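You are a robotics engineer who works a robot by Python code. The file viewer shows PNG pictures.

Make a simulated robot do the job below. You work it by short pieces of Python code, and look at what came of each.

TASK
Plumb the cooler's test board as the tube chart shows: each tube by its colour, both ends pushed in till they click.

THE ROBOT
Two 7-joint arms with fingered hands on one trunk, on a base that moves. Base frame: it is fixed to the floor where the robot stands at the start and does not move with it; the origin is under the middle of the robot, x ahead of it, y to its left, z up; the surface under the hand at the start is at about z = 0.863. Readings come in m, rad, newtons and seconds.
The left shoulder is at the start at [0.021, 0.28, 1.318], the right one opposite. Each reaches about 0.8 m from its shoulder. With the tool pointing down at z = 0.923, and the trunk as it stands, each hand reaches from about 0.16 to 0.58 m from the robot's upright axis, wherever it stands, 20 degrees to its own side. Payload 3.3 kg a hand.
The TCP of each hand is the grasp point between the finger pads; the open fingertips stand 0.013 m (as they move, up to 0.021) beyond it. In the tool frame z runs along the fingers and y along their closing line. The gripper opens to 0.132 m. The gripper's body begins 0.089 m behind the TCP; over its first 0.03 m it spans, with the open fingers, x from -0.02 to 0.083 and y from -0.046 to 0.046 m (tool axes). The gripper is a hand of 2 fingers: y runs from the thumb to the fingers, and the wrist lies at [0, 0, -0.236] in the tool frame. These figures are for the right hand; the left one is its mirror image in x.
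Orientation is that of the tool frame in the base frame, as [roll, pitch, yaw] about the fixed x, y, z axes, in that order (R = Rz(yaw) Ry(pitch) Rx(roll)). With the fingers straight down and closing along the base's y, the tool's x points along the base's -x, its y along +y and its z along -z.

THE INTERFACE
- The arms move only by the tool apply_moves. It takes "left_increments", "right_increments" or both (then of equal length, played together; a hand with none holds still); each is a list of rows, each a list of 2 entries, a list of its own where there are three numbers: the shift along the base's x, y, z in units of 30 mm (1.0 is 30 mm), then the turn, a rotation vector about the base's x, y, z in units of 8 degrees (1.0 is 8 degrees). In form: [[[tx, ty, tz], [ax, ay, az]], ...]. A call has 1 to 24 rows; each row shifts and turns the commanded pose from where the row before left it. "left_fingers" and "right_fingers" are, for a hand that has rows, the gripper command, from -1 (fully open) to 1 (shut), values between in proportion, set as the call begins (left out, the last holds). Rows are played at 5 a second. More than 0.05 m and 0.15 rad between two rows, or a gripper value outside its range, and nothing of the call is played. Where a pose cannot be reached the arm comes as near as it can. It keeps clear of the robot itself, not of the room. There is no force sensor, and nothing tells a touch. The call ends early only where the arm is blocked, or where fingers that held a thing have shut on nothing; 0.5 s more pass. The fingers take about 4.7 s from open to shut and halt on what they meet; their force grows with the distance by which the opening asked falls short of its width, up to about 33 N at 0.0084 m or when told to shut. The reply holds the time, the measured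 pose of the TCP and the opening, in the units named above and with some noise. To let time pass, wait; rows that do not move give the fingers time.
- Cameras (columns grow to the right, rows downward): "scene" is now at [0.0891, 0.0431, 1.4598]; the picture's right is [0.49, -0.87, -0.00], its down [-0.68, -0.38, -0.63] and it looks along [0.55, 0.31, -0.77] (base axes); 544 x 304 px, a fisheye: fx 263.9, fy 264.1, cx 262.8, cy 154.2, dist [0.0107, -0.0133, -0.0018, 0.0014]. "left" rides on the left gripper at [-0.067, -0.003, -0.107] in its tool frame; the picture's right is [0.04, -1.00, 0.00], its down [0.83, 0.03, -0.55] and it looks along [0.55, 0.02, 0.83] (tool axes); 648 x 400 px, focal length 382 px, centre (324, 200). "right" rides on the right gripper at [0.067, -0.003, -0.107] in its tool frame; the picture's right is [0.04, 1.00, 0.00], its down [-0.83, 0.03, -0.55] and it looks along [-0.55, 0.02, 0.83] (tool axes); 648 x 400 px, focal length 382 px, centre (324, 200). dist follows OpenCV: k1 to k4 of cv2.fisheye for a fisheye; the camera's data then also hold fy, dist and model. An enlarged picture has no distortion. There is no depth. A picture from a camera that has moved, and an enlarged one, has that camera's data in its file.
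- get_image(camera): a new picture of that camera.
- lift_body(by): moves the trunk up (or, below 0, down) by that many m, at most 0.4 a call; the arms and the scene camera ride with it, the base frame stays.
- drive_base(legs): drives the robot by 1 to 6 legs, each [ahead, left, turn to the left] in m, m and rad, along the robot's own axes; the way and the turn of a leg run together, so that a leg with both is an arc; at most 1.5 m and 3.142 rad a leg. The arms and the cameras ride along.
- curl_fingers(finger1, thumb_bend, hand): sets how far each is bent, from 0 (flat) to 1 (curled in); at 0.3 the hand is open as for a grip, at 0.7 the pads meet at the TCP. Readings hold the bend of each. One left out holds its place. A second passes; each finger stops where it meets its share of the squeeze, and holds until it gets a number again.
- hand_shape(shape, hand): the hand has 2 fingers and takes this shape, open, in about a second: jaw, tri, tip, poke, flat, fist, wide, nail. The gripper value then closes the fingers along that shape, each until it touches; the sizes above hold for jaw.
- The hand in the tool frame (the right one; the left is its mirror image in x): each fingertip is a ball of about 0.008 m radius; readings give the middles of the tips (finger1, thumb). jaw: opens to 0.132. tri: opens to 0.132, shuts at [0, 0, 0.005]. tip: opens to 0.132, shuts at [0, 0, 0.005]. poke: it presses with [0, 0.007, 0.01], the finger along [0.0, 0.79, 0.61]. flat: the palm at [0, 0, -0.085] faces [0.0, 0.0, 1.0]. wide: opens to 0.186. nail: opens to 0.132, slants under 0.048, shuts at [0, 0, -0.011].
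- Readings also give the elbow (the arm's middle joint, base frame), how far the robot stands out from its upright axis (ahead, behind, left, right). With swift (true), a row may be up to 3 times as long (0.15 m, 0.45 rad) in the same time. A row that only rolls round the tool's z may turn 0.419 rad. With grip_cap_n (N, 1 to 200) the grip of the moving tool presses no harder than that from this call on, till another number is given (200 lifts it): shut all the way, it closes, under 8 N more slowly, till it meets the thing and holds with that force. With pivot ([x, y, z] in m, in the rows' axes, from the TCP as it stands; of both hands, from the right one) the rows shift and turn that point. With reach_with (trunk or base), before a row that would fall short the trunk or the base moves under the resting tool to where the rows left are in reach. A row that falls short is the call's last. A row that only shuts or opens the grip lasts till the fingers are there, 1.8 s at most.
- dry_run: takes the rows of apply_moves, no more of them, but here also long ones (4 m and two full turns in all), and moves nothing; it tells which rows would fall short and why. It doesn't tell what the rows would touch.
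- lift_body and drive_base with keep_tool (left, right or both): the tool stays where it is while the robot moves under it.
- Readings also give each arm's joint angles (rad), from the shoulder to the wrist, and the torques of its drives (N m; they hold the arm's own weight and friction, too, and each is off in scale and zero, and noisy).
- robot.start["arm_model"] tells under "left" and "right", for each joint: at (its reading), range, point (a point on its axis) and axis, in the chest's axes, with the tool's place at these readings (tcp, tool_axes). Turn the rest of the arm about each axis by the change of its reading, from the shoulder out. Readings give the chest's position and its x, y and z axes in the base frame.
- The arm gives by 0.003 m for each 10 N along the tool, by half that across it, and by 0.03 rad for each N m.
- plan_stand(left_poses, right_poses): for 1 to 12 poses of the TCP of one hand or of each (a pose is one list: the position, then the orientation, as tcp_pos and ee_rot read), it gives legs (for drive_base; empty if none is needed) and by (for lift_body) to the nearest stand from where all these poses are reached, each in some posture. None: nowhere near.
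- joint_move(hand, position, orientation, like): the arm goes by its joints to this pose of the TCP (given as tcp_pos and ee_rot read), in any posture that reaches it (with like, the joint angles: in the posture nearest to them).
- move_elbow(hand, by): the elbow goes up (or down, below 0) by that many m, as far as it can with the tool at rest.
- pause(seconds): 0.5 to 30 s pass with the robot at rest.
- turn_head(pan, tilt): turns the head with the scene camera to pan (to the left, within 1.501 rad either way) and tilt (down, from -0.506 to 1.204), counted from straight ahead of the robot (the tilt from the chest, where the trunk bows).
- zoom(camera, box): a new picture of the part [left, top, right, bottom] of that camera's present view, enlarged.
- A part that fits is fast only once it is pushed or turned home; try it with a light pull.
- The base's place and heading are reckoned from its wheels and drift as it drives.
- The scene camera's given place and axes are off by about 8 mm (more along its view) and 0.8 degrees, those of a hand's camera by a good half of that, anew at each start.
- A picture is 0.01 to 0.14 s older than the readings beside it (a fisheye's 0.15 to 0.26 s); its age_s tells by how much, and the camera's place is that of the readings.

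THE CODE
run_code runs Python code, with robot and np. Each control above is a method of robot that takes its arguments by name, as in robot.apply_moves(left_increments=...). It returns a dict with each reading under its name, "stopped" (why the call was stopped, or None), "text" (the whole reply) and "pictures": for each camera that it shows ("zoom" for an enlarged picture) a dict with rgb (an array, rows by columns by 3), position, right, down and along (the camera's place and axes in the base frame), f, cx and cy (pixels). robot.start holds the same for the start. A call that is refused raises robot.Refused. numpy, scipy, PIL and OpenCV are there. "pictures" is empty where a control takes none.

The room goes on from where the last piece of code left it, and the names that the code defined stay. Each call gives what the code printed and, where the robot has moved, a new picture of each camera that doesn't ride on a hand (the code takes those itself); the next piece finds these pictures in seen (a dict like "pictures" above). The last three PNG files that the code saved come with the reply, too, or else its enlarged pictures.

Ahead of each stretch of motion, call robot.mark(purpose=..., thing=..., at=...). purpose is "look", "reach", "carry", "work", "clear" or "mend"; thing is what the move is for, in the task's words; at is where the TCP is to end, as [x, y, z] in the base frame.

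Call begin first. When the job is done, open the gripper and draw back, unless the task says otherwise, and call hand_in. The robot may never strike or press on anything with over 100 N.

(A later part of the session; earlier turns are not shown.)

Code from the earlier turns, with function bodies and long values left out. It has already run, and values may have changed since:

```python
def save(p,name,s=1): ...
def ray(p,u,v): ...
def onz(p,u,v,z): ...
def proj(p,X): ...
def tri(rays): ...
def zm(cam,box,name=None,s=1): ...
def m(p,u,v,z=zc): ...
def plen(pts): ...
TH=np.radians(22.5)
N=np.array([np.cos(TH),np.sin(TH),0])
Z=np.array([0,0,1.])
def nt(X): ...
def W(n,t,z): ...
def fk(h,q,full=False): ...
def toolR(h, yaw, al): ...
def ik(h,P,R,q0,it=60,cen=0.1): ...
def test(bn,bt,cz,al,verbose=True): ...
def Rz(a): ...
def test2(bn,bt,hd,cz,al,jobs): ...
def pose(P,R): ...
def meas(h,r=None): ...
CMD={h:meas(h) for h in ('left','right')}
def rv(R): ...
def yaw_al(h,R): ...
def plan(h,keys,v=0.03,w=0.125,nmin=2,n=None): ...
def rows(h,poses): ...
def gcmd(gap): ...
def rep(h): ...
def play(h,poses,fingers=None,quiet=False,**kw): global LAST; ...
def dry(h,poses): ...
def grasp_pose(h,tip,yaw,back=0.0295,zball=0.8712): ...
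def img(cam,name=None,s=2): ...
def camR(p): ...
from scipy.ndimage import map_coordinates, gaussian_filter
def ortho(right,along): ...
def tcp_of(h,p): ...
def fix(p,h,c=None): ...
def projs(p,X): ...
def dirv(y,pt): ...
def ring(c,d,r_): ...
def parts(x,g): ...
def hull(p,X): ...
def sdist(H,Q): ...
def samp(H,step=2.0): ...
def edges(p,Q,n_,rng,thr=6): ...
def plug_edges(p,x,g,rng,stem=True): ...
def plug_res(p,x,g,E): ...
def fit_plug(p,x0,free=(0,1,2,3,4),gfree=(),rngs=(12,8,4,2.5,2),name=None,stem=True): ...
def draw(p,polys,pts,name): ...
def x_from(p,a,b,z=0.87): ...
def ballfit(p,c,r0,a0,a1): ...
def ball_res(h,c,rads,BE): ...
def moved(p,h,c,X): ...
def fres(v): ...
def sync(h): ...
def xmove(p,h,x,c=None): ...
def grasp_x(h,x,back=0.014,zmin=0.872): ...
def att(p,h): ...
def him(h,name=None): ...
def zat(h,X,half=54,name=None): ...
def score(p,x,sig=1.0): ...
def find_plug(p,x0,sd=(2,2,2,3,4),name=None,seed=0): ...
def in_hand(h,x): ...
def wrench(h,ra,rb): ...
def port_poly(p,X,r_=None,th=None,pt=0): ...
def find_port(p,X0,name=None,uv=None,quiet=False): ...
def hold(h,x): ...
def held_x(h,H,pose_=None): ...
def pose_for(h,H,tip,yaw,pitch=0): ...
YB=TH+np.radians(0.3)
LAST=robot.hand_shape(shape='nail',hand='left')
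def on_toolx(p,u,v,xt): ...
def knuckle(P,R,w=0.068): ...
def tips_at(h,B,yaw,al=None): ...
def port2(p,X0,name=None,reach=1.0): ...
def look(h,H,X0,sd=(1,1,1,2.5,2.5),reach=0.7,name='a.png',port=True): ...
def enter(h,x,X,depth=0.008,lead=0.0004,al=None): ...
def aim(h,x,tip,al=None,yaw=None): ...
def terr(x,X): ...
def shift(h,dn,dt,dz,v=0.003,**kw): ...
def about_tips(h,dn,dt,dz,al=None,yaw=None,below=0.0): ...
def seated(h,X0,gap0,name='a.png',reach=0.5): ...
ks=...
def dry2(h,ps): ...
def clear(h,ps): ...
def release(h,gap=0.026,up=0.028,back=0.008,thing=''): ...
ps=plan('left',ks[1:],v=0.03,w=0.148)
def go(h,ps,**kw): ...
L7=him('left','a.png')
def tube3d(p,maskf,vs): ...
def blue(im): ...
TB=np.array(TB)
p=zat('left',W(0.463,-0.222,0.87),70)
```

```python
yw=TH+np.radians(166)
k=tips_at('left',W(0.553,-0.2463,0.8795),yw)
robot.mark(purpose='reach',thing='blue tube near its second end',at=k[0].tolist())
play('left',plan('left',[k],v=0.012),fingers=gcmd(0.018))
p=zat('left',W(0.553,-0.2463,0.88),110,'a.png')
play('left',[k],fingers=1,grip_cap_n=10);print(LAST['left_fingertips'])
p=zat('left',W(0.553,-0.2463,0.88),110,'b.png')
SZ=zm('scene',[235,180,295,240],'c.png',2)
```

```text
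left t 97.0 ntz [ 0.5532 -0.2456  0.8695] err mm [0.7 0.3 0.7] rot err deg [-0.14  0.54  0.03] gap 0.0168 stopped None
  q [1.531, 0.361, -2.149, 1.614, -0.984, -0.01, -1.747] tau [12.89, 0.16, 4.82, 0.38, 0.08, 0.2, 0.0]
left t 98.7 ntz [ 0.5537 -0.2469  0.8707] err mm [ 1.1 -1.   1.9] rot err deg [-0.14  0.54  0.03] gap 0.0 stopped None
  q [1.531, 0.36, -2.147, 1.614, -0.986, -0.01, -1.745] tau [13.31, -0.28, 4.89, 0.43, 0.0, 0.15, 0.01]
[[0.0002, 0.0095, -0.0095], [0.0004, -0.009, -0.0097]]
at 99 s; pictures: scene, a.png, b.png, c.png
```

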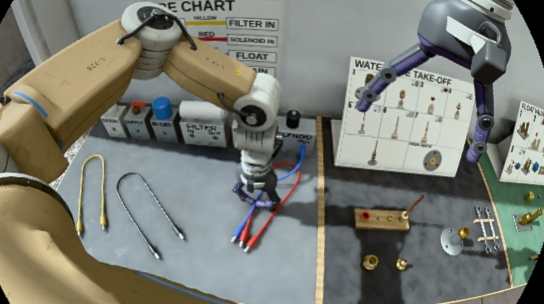

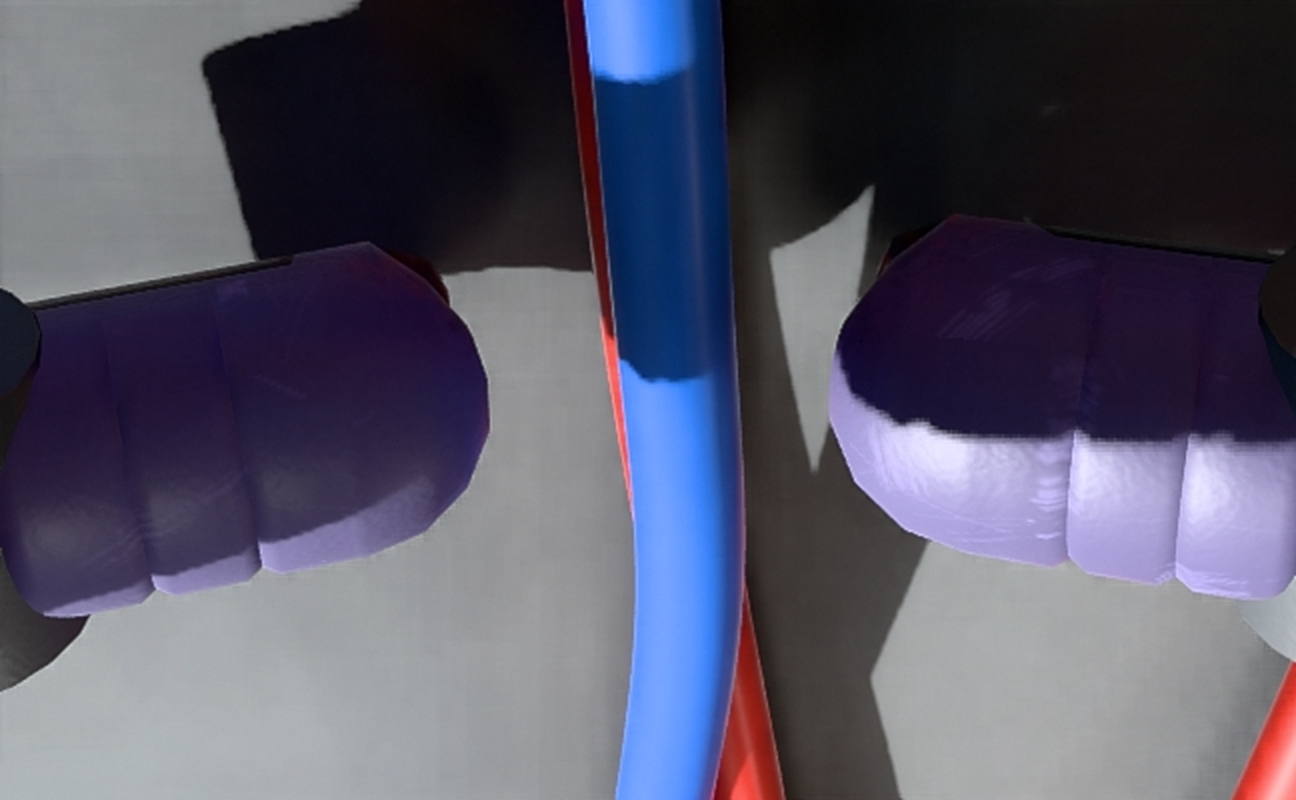

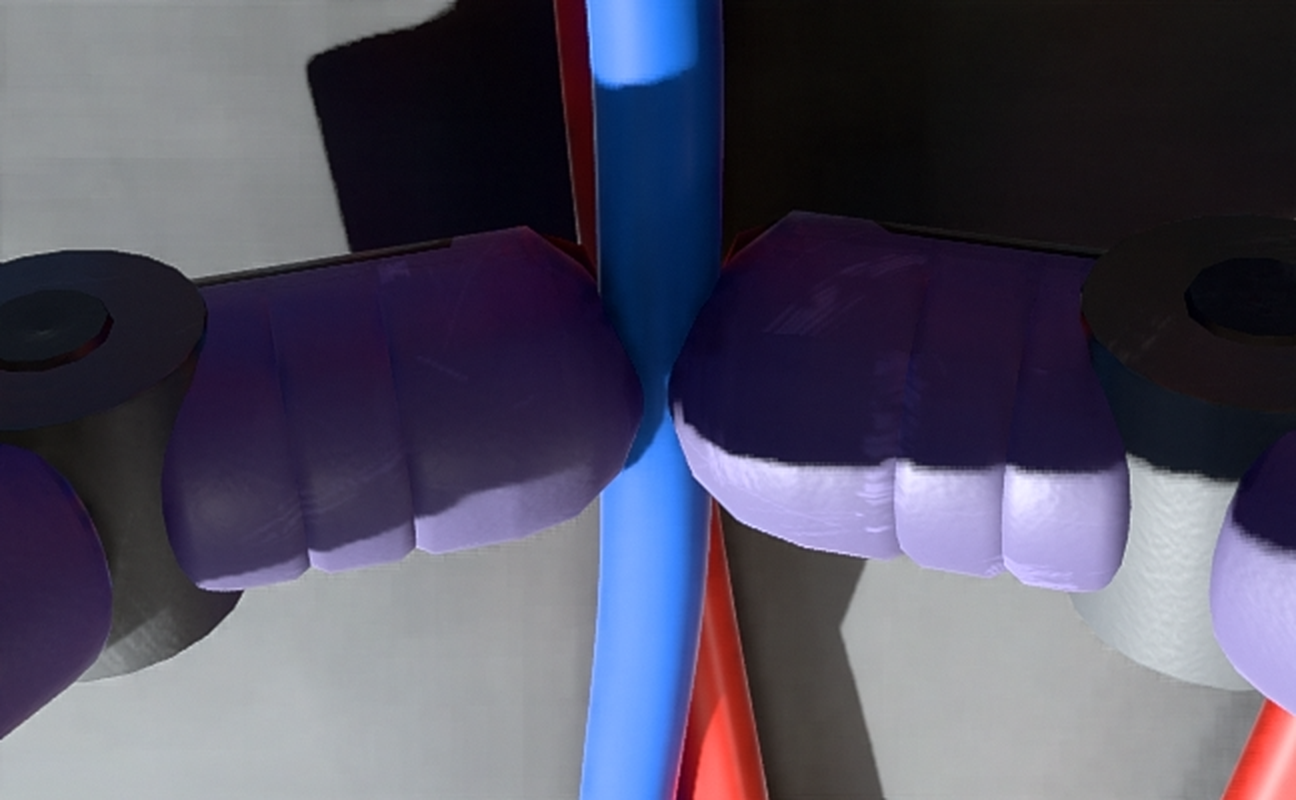

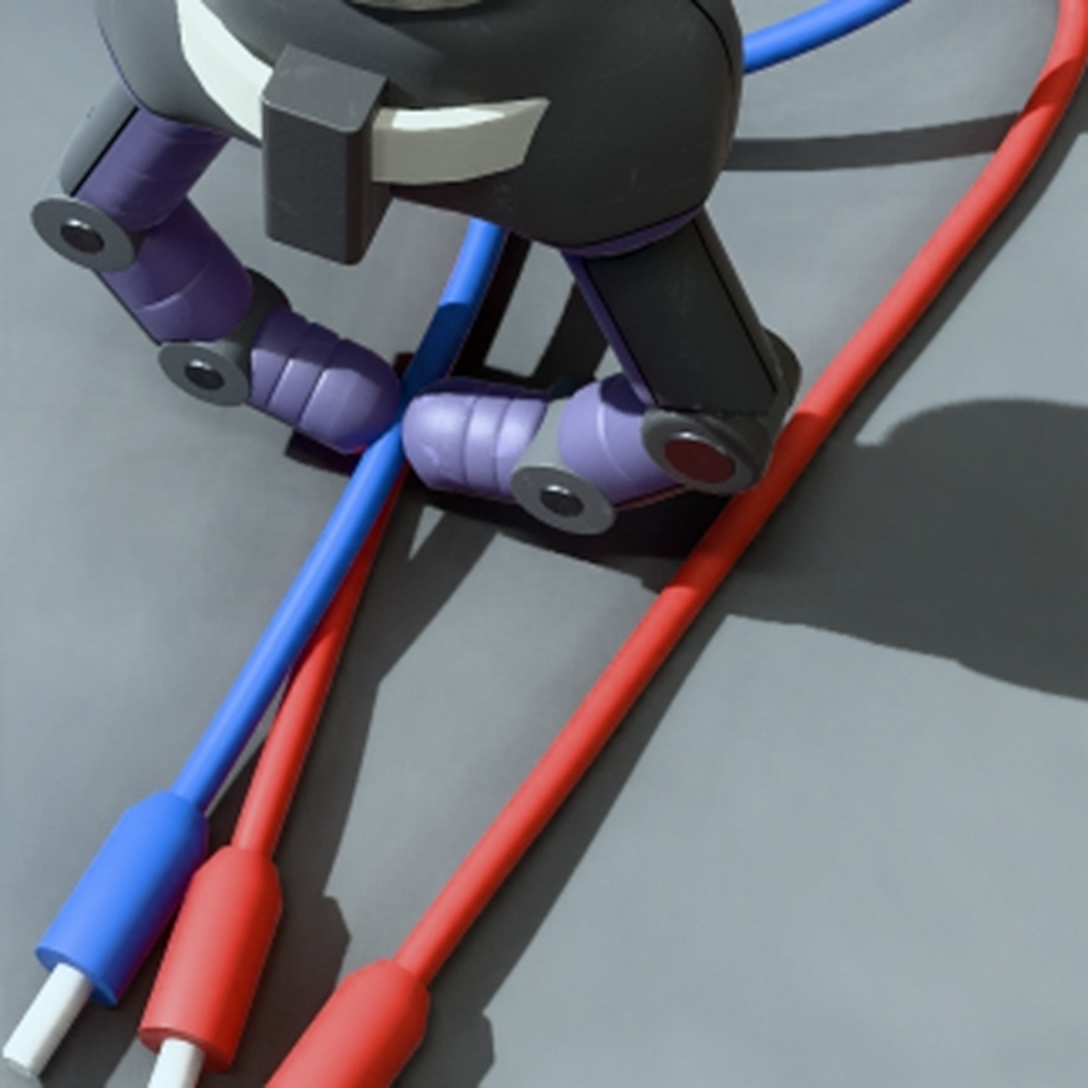

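```python
k1=tips_at('left',W(0.555,-0.248,0.925),yw,np.radians(12));k3=tips_at('left',W(0.562,-0.322,0.882),TH+np.radians(208))
robot.mark(purpose='mend',thing='blue tube, second end clear of the red plugs',at=k3[0].tolist())
play('left',plan('left',[k1],v=0.011))
him('left','a.png');SZ=zm('scene',[215,140,335,260],'b.png',2)
```

```text
left t 100.5 ntz [ 0.554  -0.2479  0.9154] err mm [ 1.1 -0.7  0.9] rot err deg [-0.02  0.28 -0.02] gap 0.0 stopped None
  q [1.637, 0.335, -2.142, 1.52, -1.068, 0.288, -1.806] tau [14.25, 0.2, 4.9, -0.04, -0.11, 0.28, 0.03]
at 101 s; pictures: scene, a.png, b.png
```

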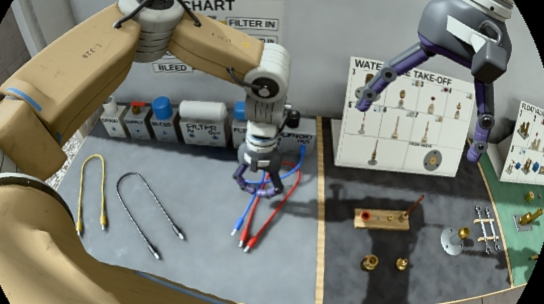

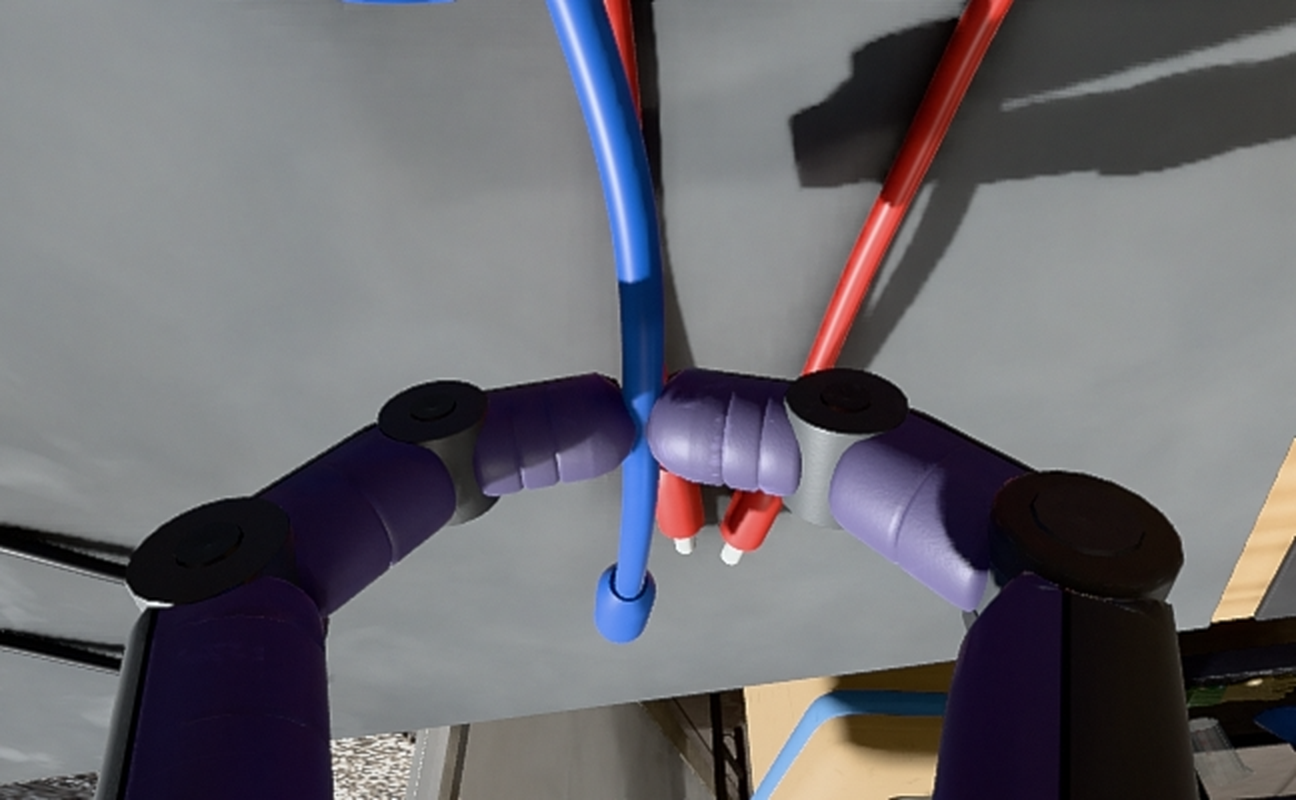

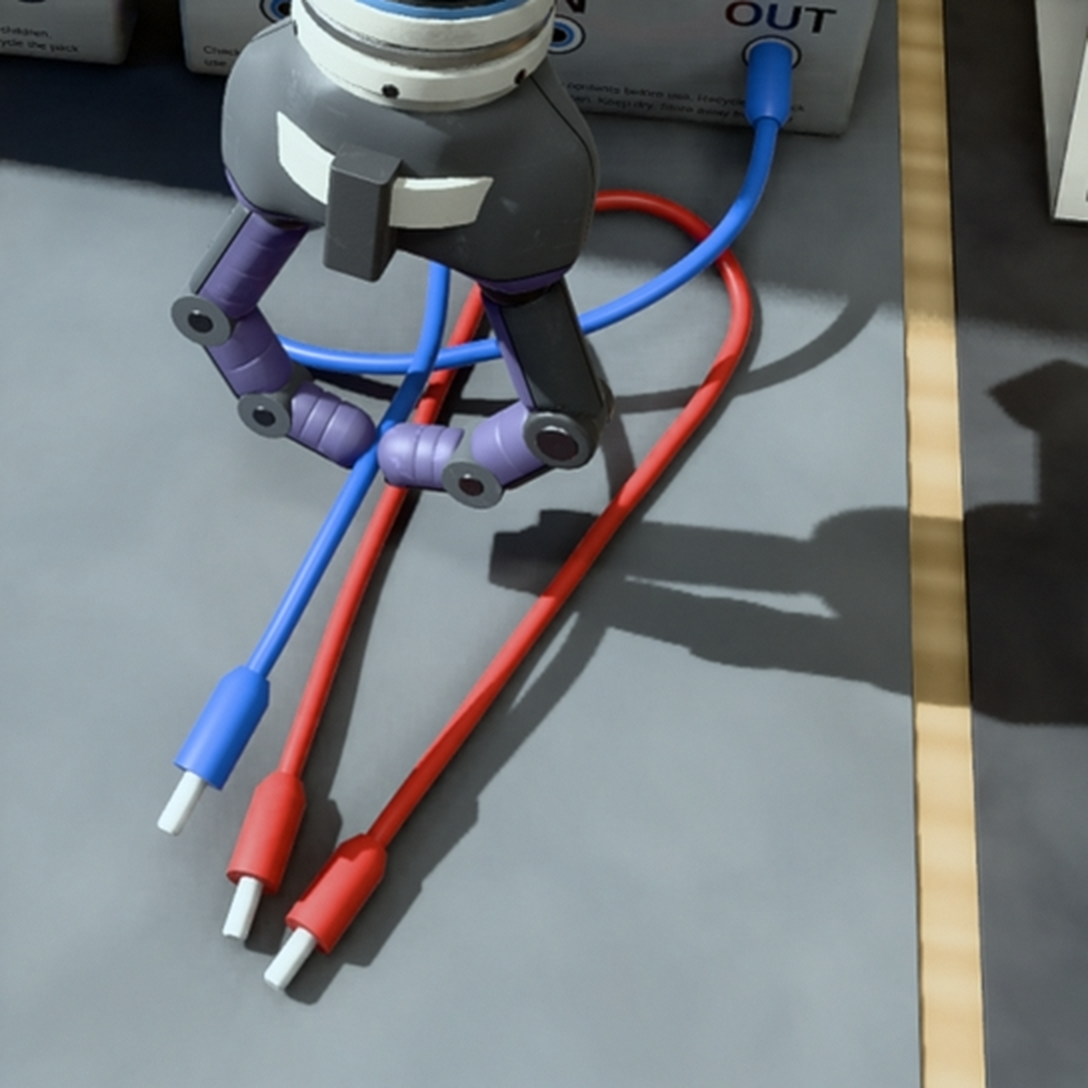

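```python
k2=tips_at('left',W(0.561,-0.308,0.915),TH+np.radians(200),np.radians(9))
ps=plan('left',[k2,k3],v=0.016,w=0.12);dry('left',ps)
play('left',ps)
play('left',[k3],fingers=gcmd(0.027))
L8=him('left','a.png');SZ=zm('scene',[215,140,335,260],'b.png',2)
```

```text
9 every row is in reach
left fingertips at the last pose, as now bent (base frame): [[0.636, -0.077, 0.882], [0.65, -0.089, 0.882]]
left t 102.7 ntz [ 0.5606 -0.3232  0.8708] err mm [-0.8 -1.2 -0.5] rot err deg [-0.33  0.06 -0.15] gap 0.0 stopped None
  q [1.452, 0.18, -2.002, 1.339, -1.072, 0.024, -1.08] tau [13.98, -0.74, 4.87, 0.35, 0.06, 0.15, 0.04]
left t 103.8 ntz [ 0.5606 -0.3232  0.8708] err mm [-0.8 -1.2 -0.5] rot err deg [-0.4  -0.04 -0.31] gap 0.027 stopped None
  q [1.452, 0.182, -2.002, 1.342, -1.07, 0.023, -1.08] tau [14.22, -0.39, 5.0, 0.44, 0.06, 0.15, 0.01]
at 104 s; pictures: scene, a.png, b.png
```

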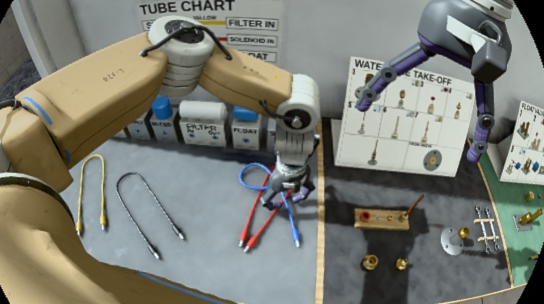

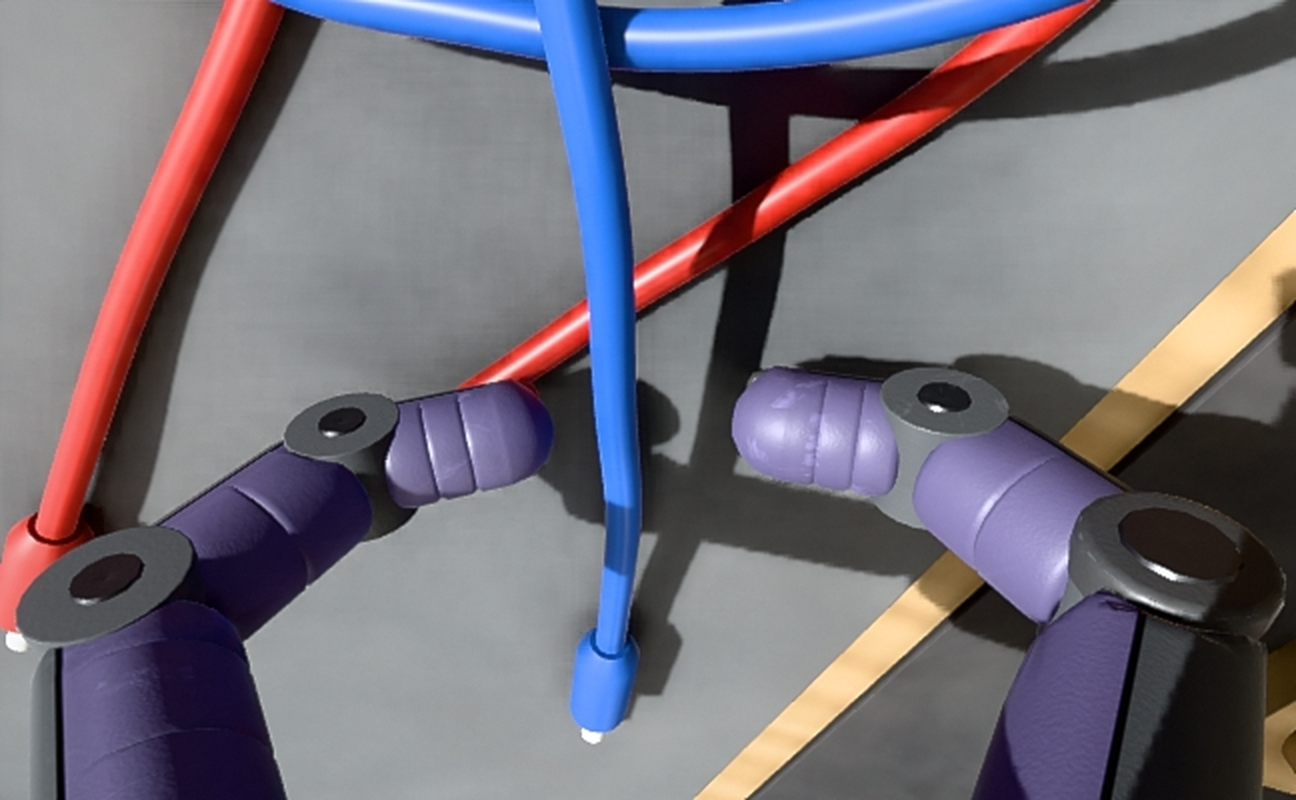

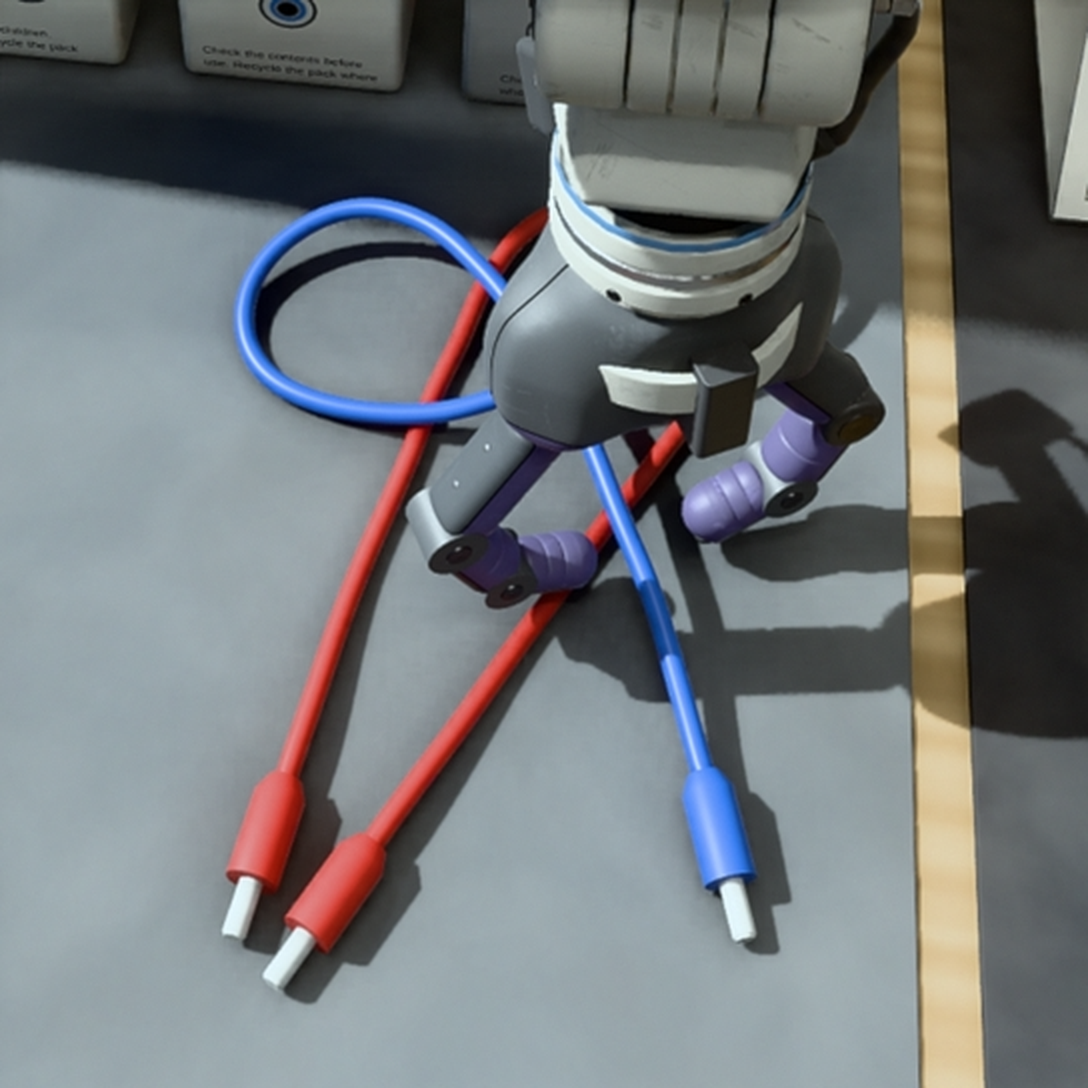

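```python
AL=np.radians(2)
x0=x_from(L8,(592,736),(612,645));p=zat('left',x0[:3]-dirv(*x0[3:])*0.01,60);xp=find_plug(p,x0,sd=(2,2,1,3,2),name='b.png')
def grasp_n(h,x,back=0.0172,press=0.0012):
    B=x[:3]-dirv(x[3],x[4])*back
    B[2]=min(x[2],x[2]-0.024*np.sin(x[4]))-press
    return tips_at(h,B,x[3])
G=grasp_n('left',xp)
robot.mark(purpose='reach',thing='blue tube, second end',at=G[0].tolist());RD=LAST
play('left',plan('left',[(G[0]+Z*0.009-dirv(xp[3],0)*0.012,G[1]),G],v=0.016));print('force',wrench('left',RD,LAST),LAST['left_fingertips'])
p=zat('left',xp[:3]-dirv(*xp[3:])*0.008,120);x=find_plug(p,xp,sd=(1.5,1.5,1.5,1,1),name='a.png');in_hand('left',x)
```

```text
plug F [ 0.4707 -0.3542  0.8697] yaw-TH -161.89 pitch -5.11 (0.25, 0.99) [0.81, 0.81, 0.81]
left t 105.7 ntz [ 0.4874 -0.3512  0.8594] err mm [ 0.9 -2.4  1.6] rot err deg [-0.38 -0.06  0.12] gap 0.0276 stopped None
  q [1.407, 0.056, -2.002, 1.482, -1.093, -0.108, -1.0] tau [10.06, -1.41, 4.34, 2.26, 0.39, 0.78, 0.05]
force [3.7 0.5 7.1] [[0.0, 0.0215, -0.0119], [0.0001, -0.0217, -0.0119]]
plug F [ 0.4696 -0.3533  0.8679] yaw-TH -162.33 pitch -5.07 (0.25, 0.99) [0.9, 0.9, 0.9]
tips: behind face 17.9, left 0.9, above axis 0.2 mm; yaw diff -0.4
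at 106 s; pictures: scene, b.png, a.png
```

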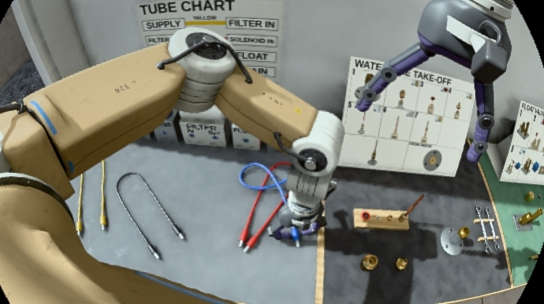

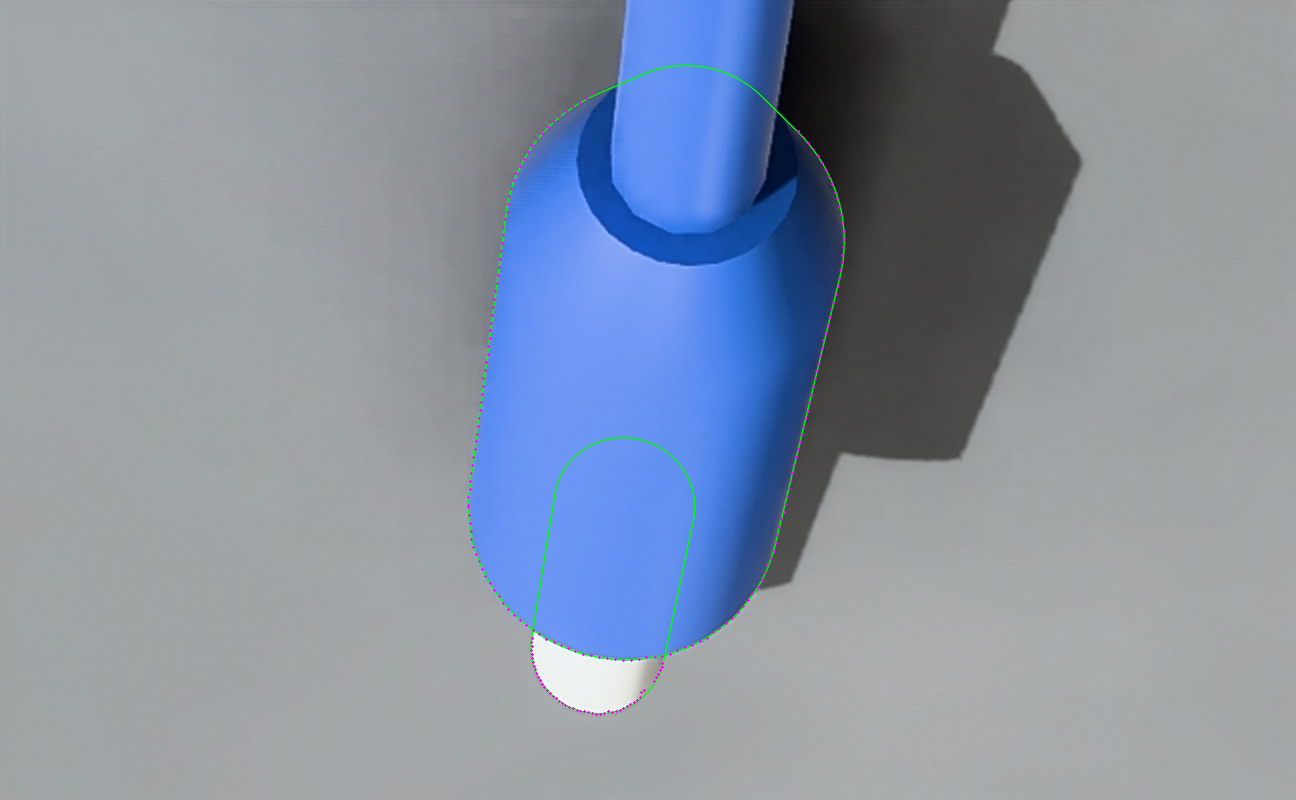

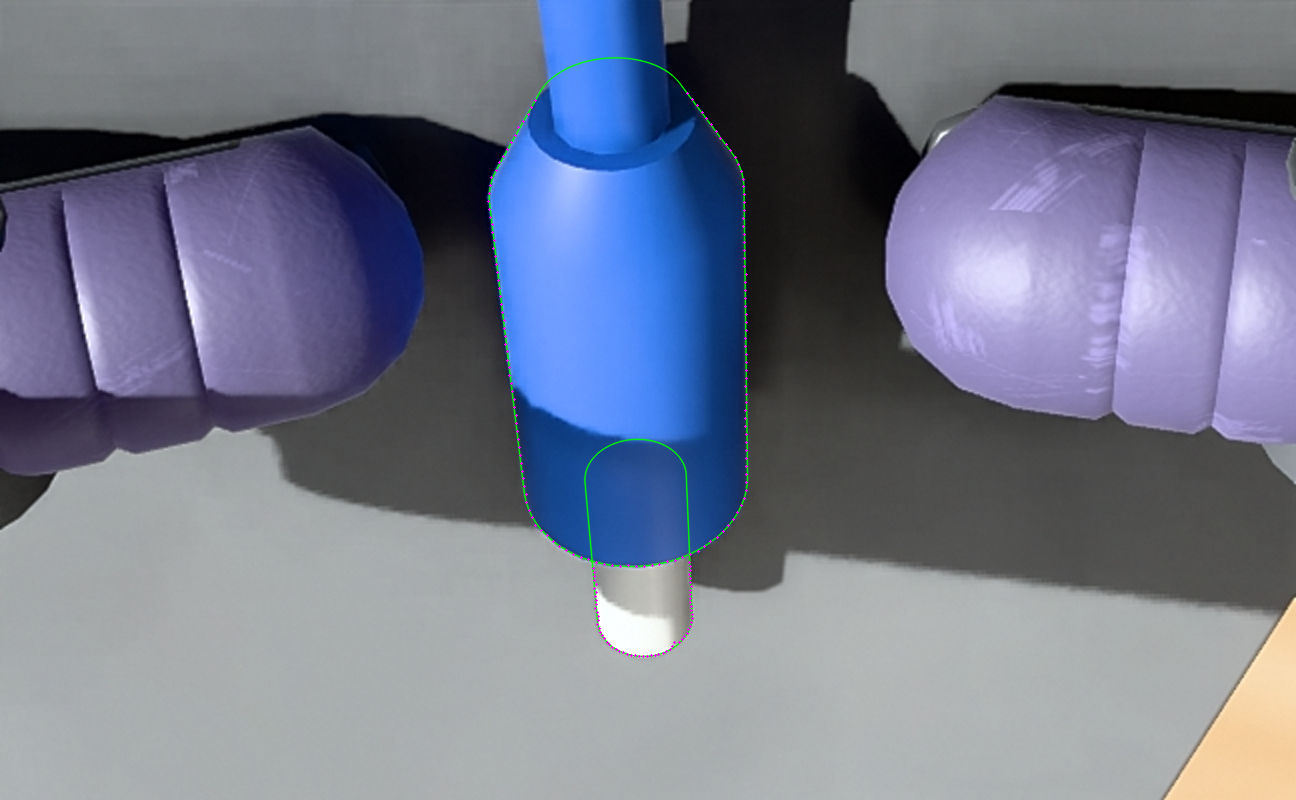

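```python
play('left',[CMD['left']]*3,fingers=1,grip_cap_n=20)
x,_=look('left',hold('left',x),x[:3],port=False,name='b.png');H=hold('left',x)
X0=W(0.7305,-0.1935,0.9026)
def approach(h,H,X0,dist=0.008,almin=0.0):
    P,R=pose_for(h,H,X0-N*dist,YB);y,a=yaw_al(h,R)
    return (P,R) if a>=almin else pose_for(h,H,X0-N*dist,YB,almin-a)
P,R=CMD['left']
ks=[(P+Z*0.022,R),tips_at('left',W(0.585,-0.285,0.928),TH-np.radians(100)),tips_at('left',W(0.66,-0.205,0.912),TH-np.radians(20),np.radians(5)),approach('left',H,X0)]
ps=plan('left',ks,v=0.02,w=0.14);print(clear('left',ps));dry2('left',ps)
```

```text
left t 107.6 ntz [ 0.4858 -0.3504  0.8575] err mm [-0.7 -1.7 -0.3] rot err deg [-0.36  0.07  0.  ] gap 0.0096 stopped None
  q [1.405, 0.054, -2.002, 1.48, -1.093, -0.106, -1.002] tau [12.41, -0.59, 4.24, 0.53, -0.33, 0.21, -0.03]
raw off [-1.8 -0.8  0. ] [-0.39  0.08 -0.04] [[0.0003, 0.0107, -0.0114], [0.0006, -0.0131, -0.0127]]
plug F [ 0.472  -0.3554  0.8685] yaw-TH -160.56 pitch -6.9 (0.25, 0.89) [0.76, 0.76, 0.76]
tips: behind face 15.9, left -0.3, above axis -0.6 mm; yaw diff 1.3
tip - port mm [-11.7   -7.09  -1.19]
[158 161 152 142 135 128 121 107  96  85  77  70  62  56  49  46  44  43  42  41  40  37  32  29]
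24 every row is in reach
left fingertips at the last pose, as now bent (base frame): [[0.717, 0.073, 0.902], [0.709, 0.095, 0.903]]
at 108 s; pictures: scene, b.png
```

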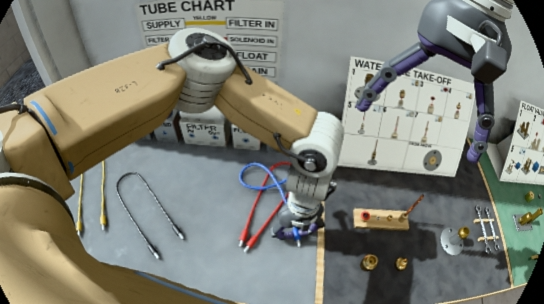

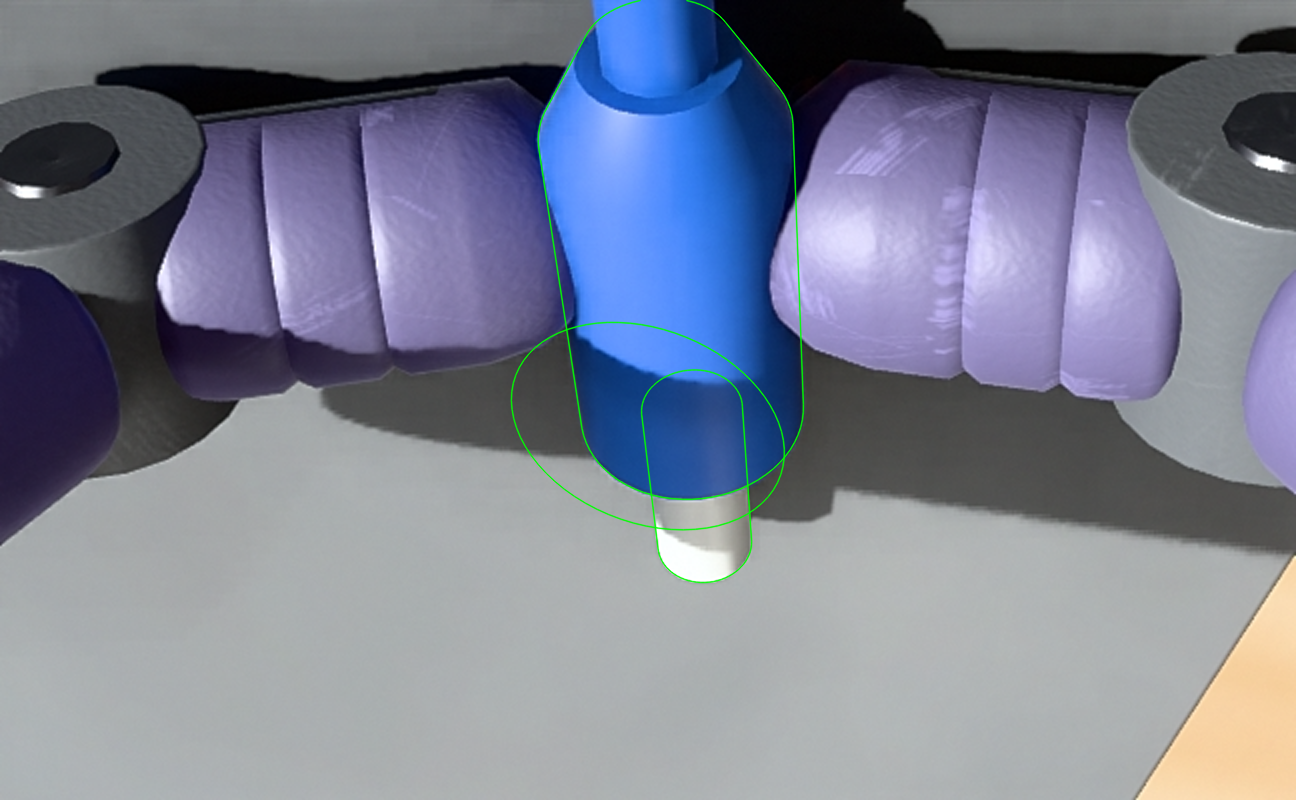

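```python
robot.mark(purpose='carry',thing='blue tube end to FLOAT',at=ps[-1][0].tolist())
go('left',ps)
if not LAST['stopped']:
    x,X=look('left',H,X0);H=hold('left',x)
him('left','b.png');
```

```text
left t 112.9 ntz [ 0.6934 -0.1944  0.8899] err mm [ 0.4  0.7 -0.1] rot err deg [ 0.31 -0.21 -0.29] gap 0.0087 stopped None
  q [1.325, 0.567, -1.644, 1.285, -1.234, -0.288, 1.061] tau [13.14, 0.15, 5.12, 0.74, 0.07, 0.1, -0.02]
raw off [-1.9  2.2 -0.2] [ 0.32 -0.03 -0.08] [[0.0003, 0.0107, -0.0114], [0.0006, -0.0131, -0.0127]]
plug F [ 0.7075 -0.1934  0.901 ] yaw-TH 0.57 pitch -4.54 (0.25, 0.9) [0.71, 0.71, 0.71]
tips: behind face 16.0, left -0.4, above axis -0.2 mm; yaw diff 1.6
port [ 0.7298 -0.1933  0.9027] n 64 res 0.24 dist 0.1467
tip - port mm [-7.39  0.07 -2.97]
at 117 s; pictures: scene, a.png, b.png
```

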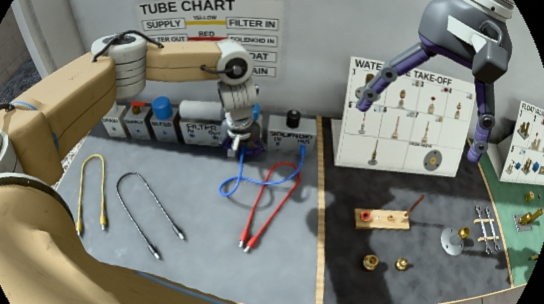

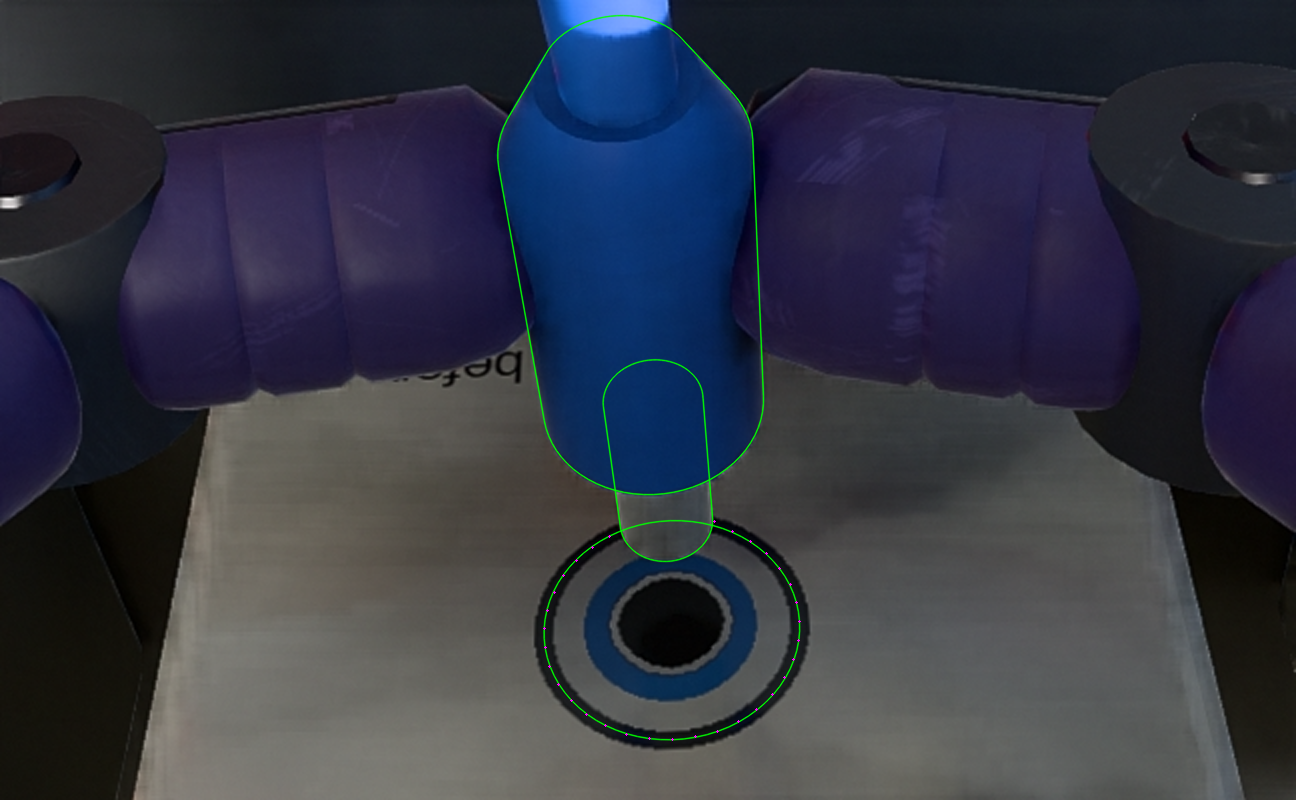

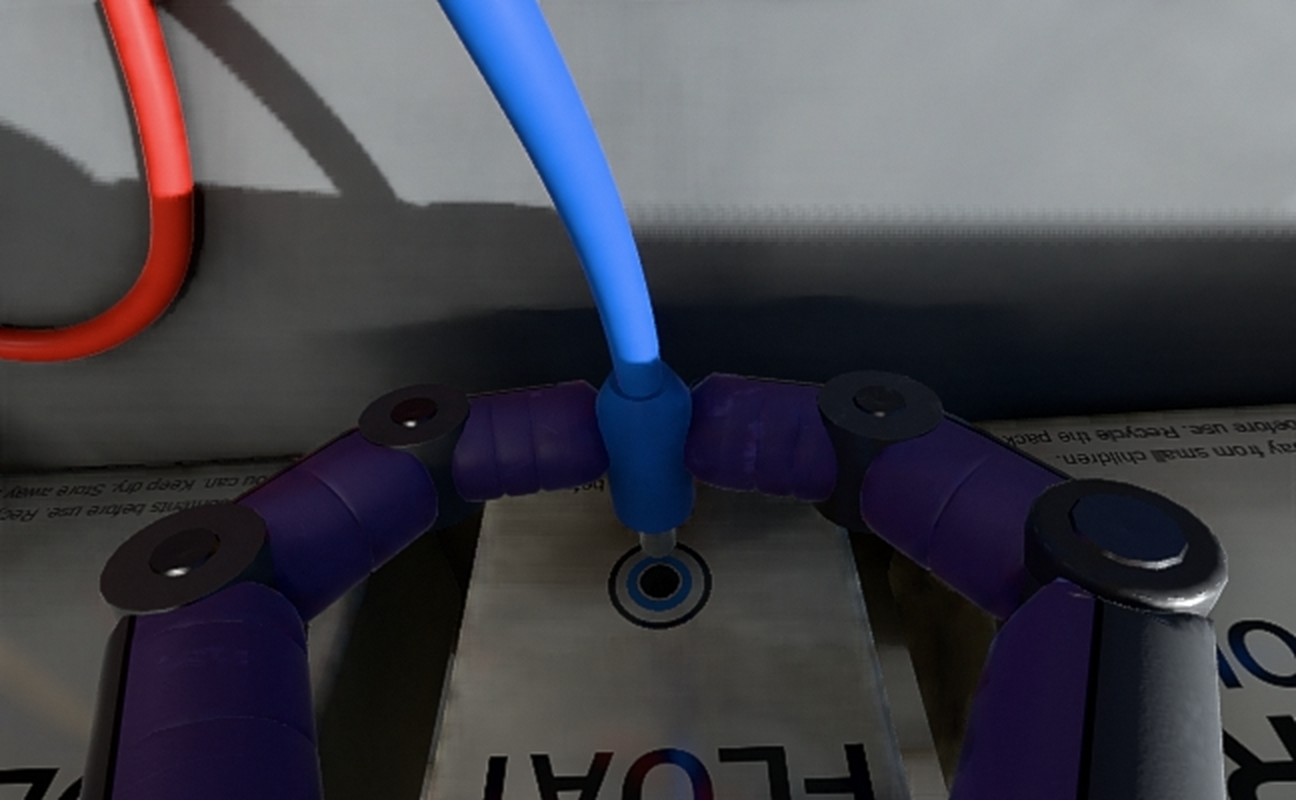

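```python
def lineup(h,x,X,thing):
    H=hold(h,x);k=approach(h,H,X,dist=0.0025)
    robot.mark(purpose='work',thing=thing,at=(k[0]+N*0.0175).tolist())
    play(h,plan(h,[k],v=0.004,w=0.08))
    if LAST['stopped']:return x,X,False
    x,X=look(h,H,X,reach=0.4)
    for i in range(2):
        e=terr(x,X)
        if not OK or np.hypot(e[1],e[2])<0.0013:break
        H=hold(h,x);shift(h,min(0,-0.002-e[0]),-e[1],-e[2]);x,X=look(h,H,X,reach=0.3)
    e=terr(x,X)
    return x,X,bool(OK and np.hypot(e[1],e[2])<0.0013 and abs(x[4])<0.15 and not LAST['stopped'])
def slide(h,x,X,depth=0.0075):
    global RD
    e=terr(x,X);P,R=CMD[h];RD=LAST;up=0.031*np.tan(x[4])
    ks=[(P+W(max(0,-e[0]-0.001),-e[1],-e[2]),R),(P+W(-e[0]+0.003,-e[1],-e[2]),R),(P+W(-e[0]+depth,-e[1],-e[2]+up*0.8),R)]
    play(h,plan(h,ks,v=0.0025));print('force',wrench(h,RD,LAST))
    return seated(h,X+N*0.001,0.008,name='b.png')
x,X,ok=lineup('left',x,X,'push blue tube end into FLOAT')
if ok:x,X=slide('left',x,X)
```

```text
left t 119.0 ntz [ 0.6987 -0.1971  0.8914] err mm [-0.  -2.   0.7] rot err deg [0.32 0.15 0.17] gap 0.0088 stopped None
  q [1.316, 0.592, -1.648, 1.358, -1.203, -0.377, 1.1] tau [13.25, 0.85, 5.55, 1.07, 0.25, -0.06, -0.03]
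raw off [-0.9  1.2  0.1] [ 0.27 -0.12  0.09] [[0.0003, 0.0107, -0.0114], [0.0008, -0.0132, -0.0117]]
plug F [ 0.7124 -0.1933  0.9025] yaw 0.19 pitch -0.65 (0.25, 0.9) 0.72
tips: behind face 15.8, left -0.5, above axis -0.6 mm; yaw diff 1.5
port [ 0.7295 -0.1927  0.902 ] n 54 res 0.18 dist 0.1446
tip - port mm [-2.12 -0.52  0.31]
left t 122.2 ntz [ 0.7086 -0.1949  0.8902] err mm [ 0.3 -0.3  0.1] rot err deg [ 0.31 -0.14  0.06] gap 0.0092 stopped None
  q [1.316, 0.579, -1.651, 1.309, -1.185, -0.367, 1.061] tau [14.74, 0.48, 5.53, 0.34, 0.58, -0.39, 0.01]
force [-2.   0.3 -0.1]
port [ 0.73   -0.1924  0.9026] n 48 res 0.19 dist 0.1362
GAP mm 6.6
tips: behind face 17.2, left -0.8, above axis -1.0 mm; yaw diff 1.6
at 122 s; pictures: scene, a.png, b.png, c.png
```

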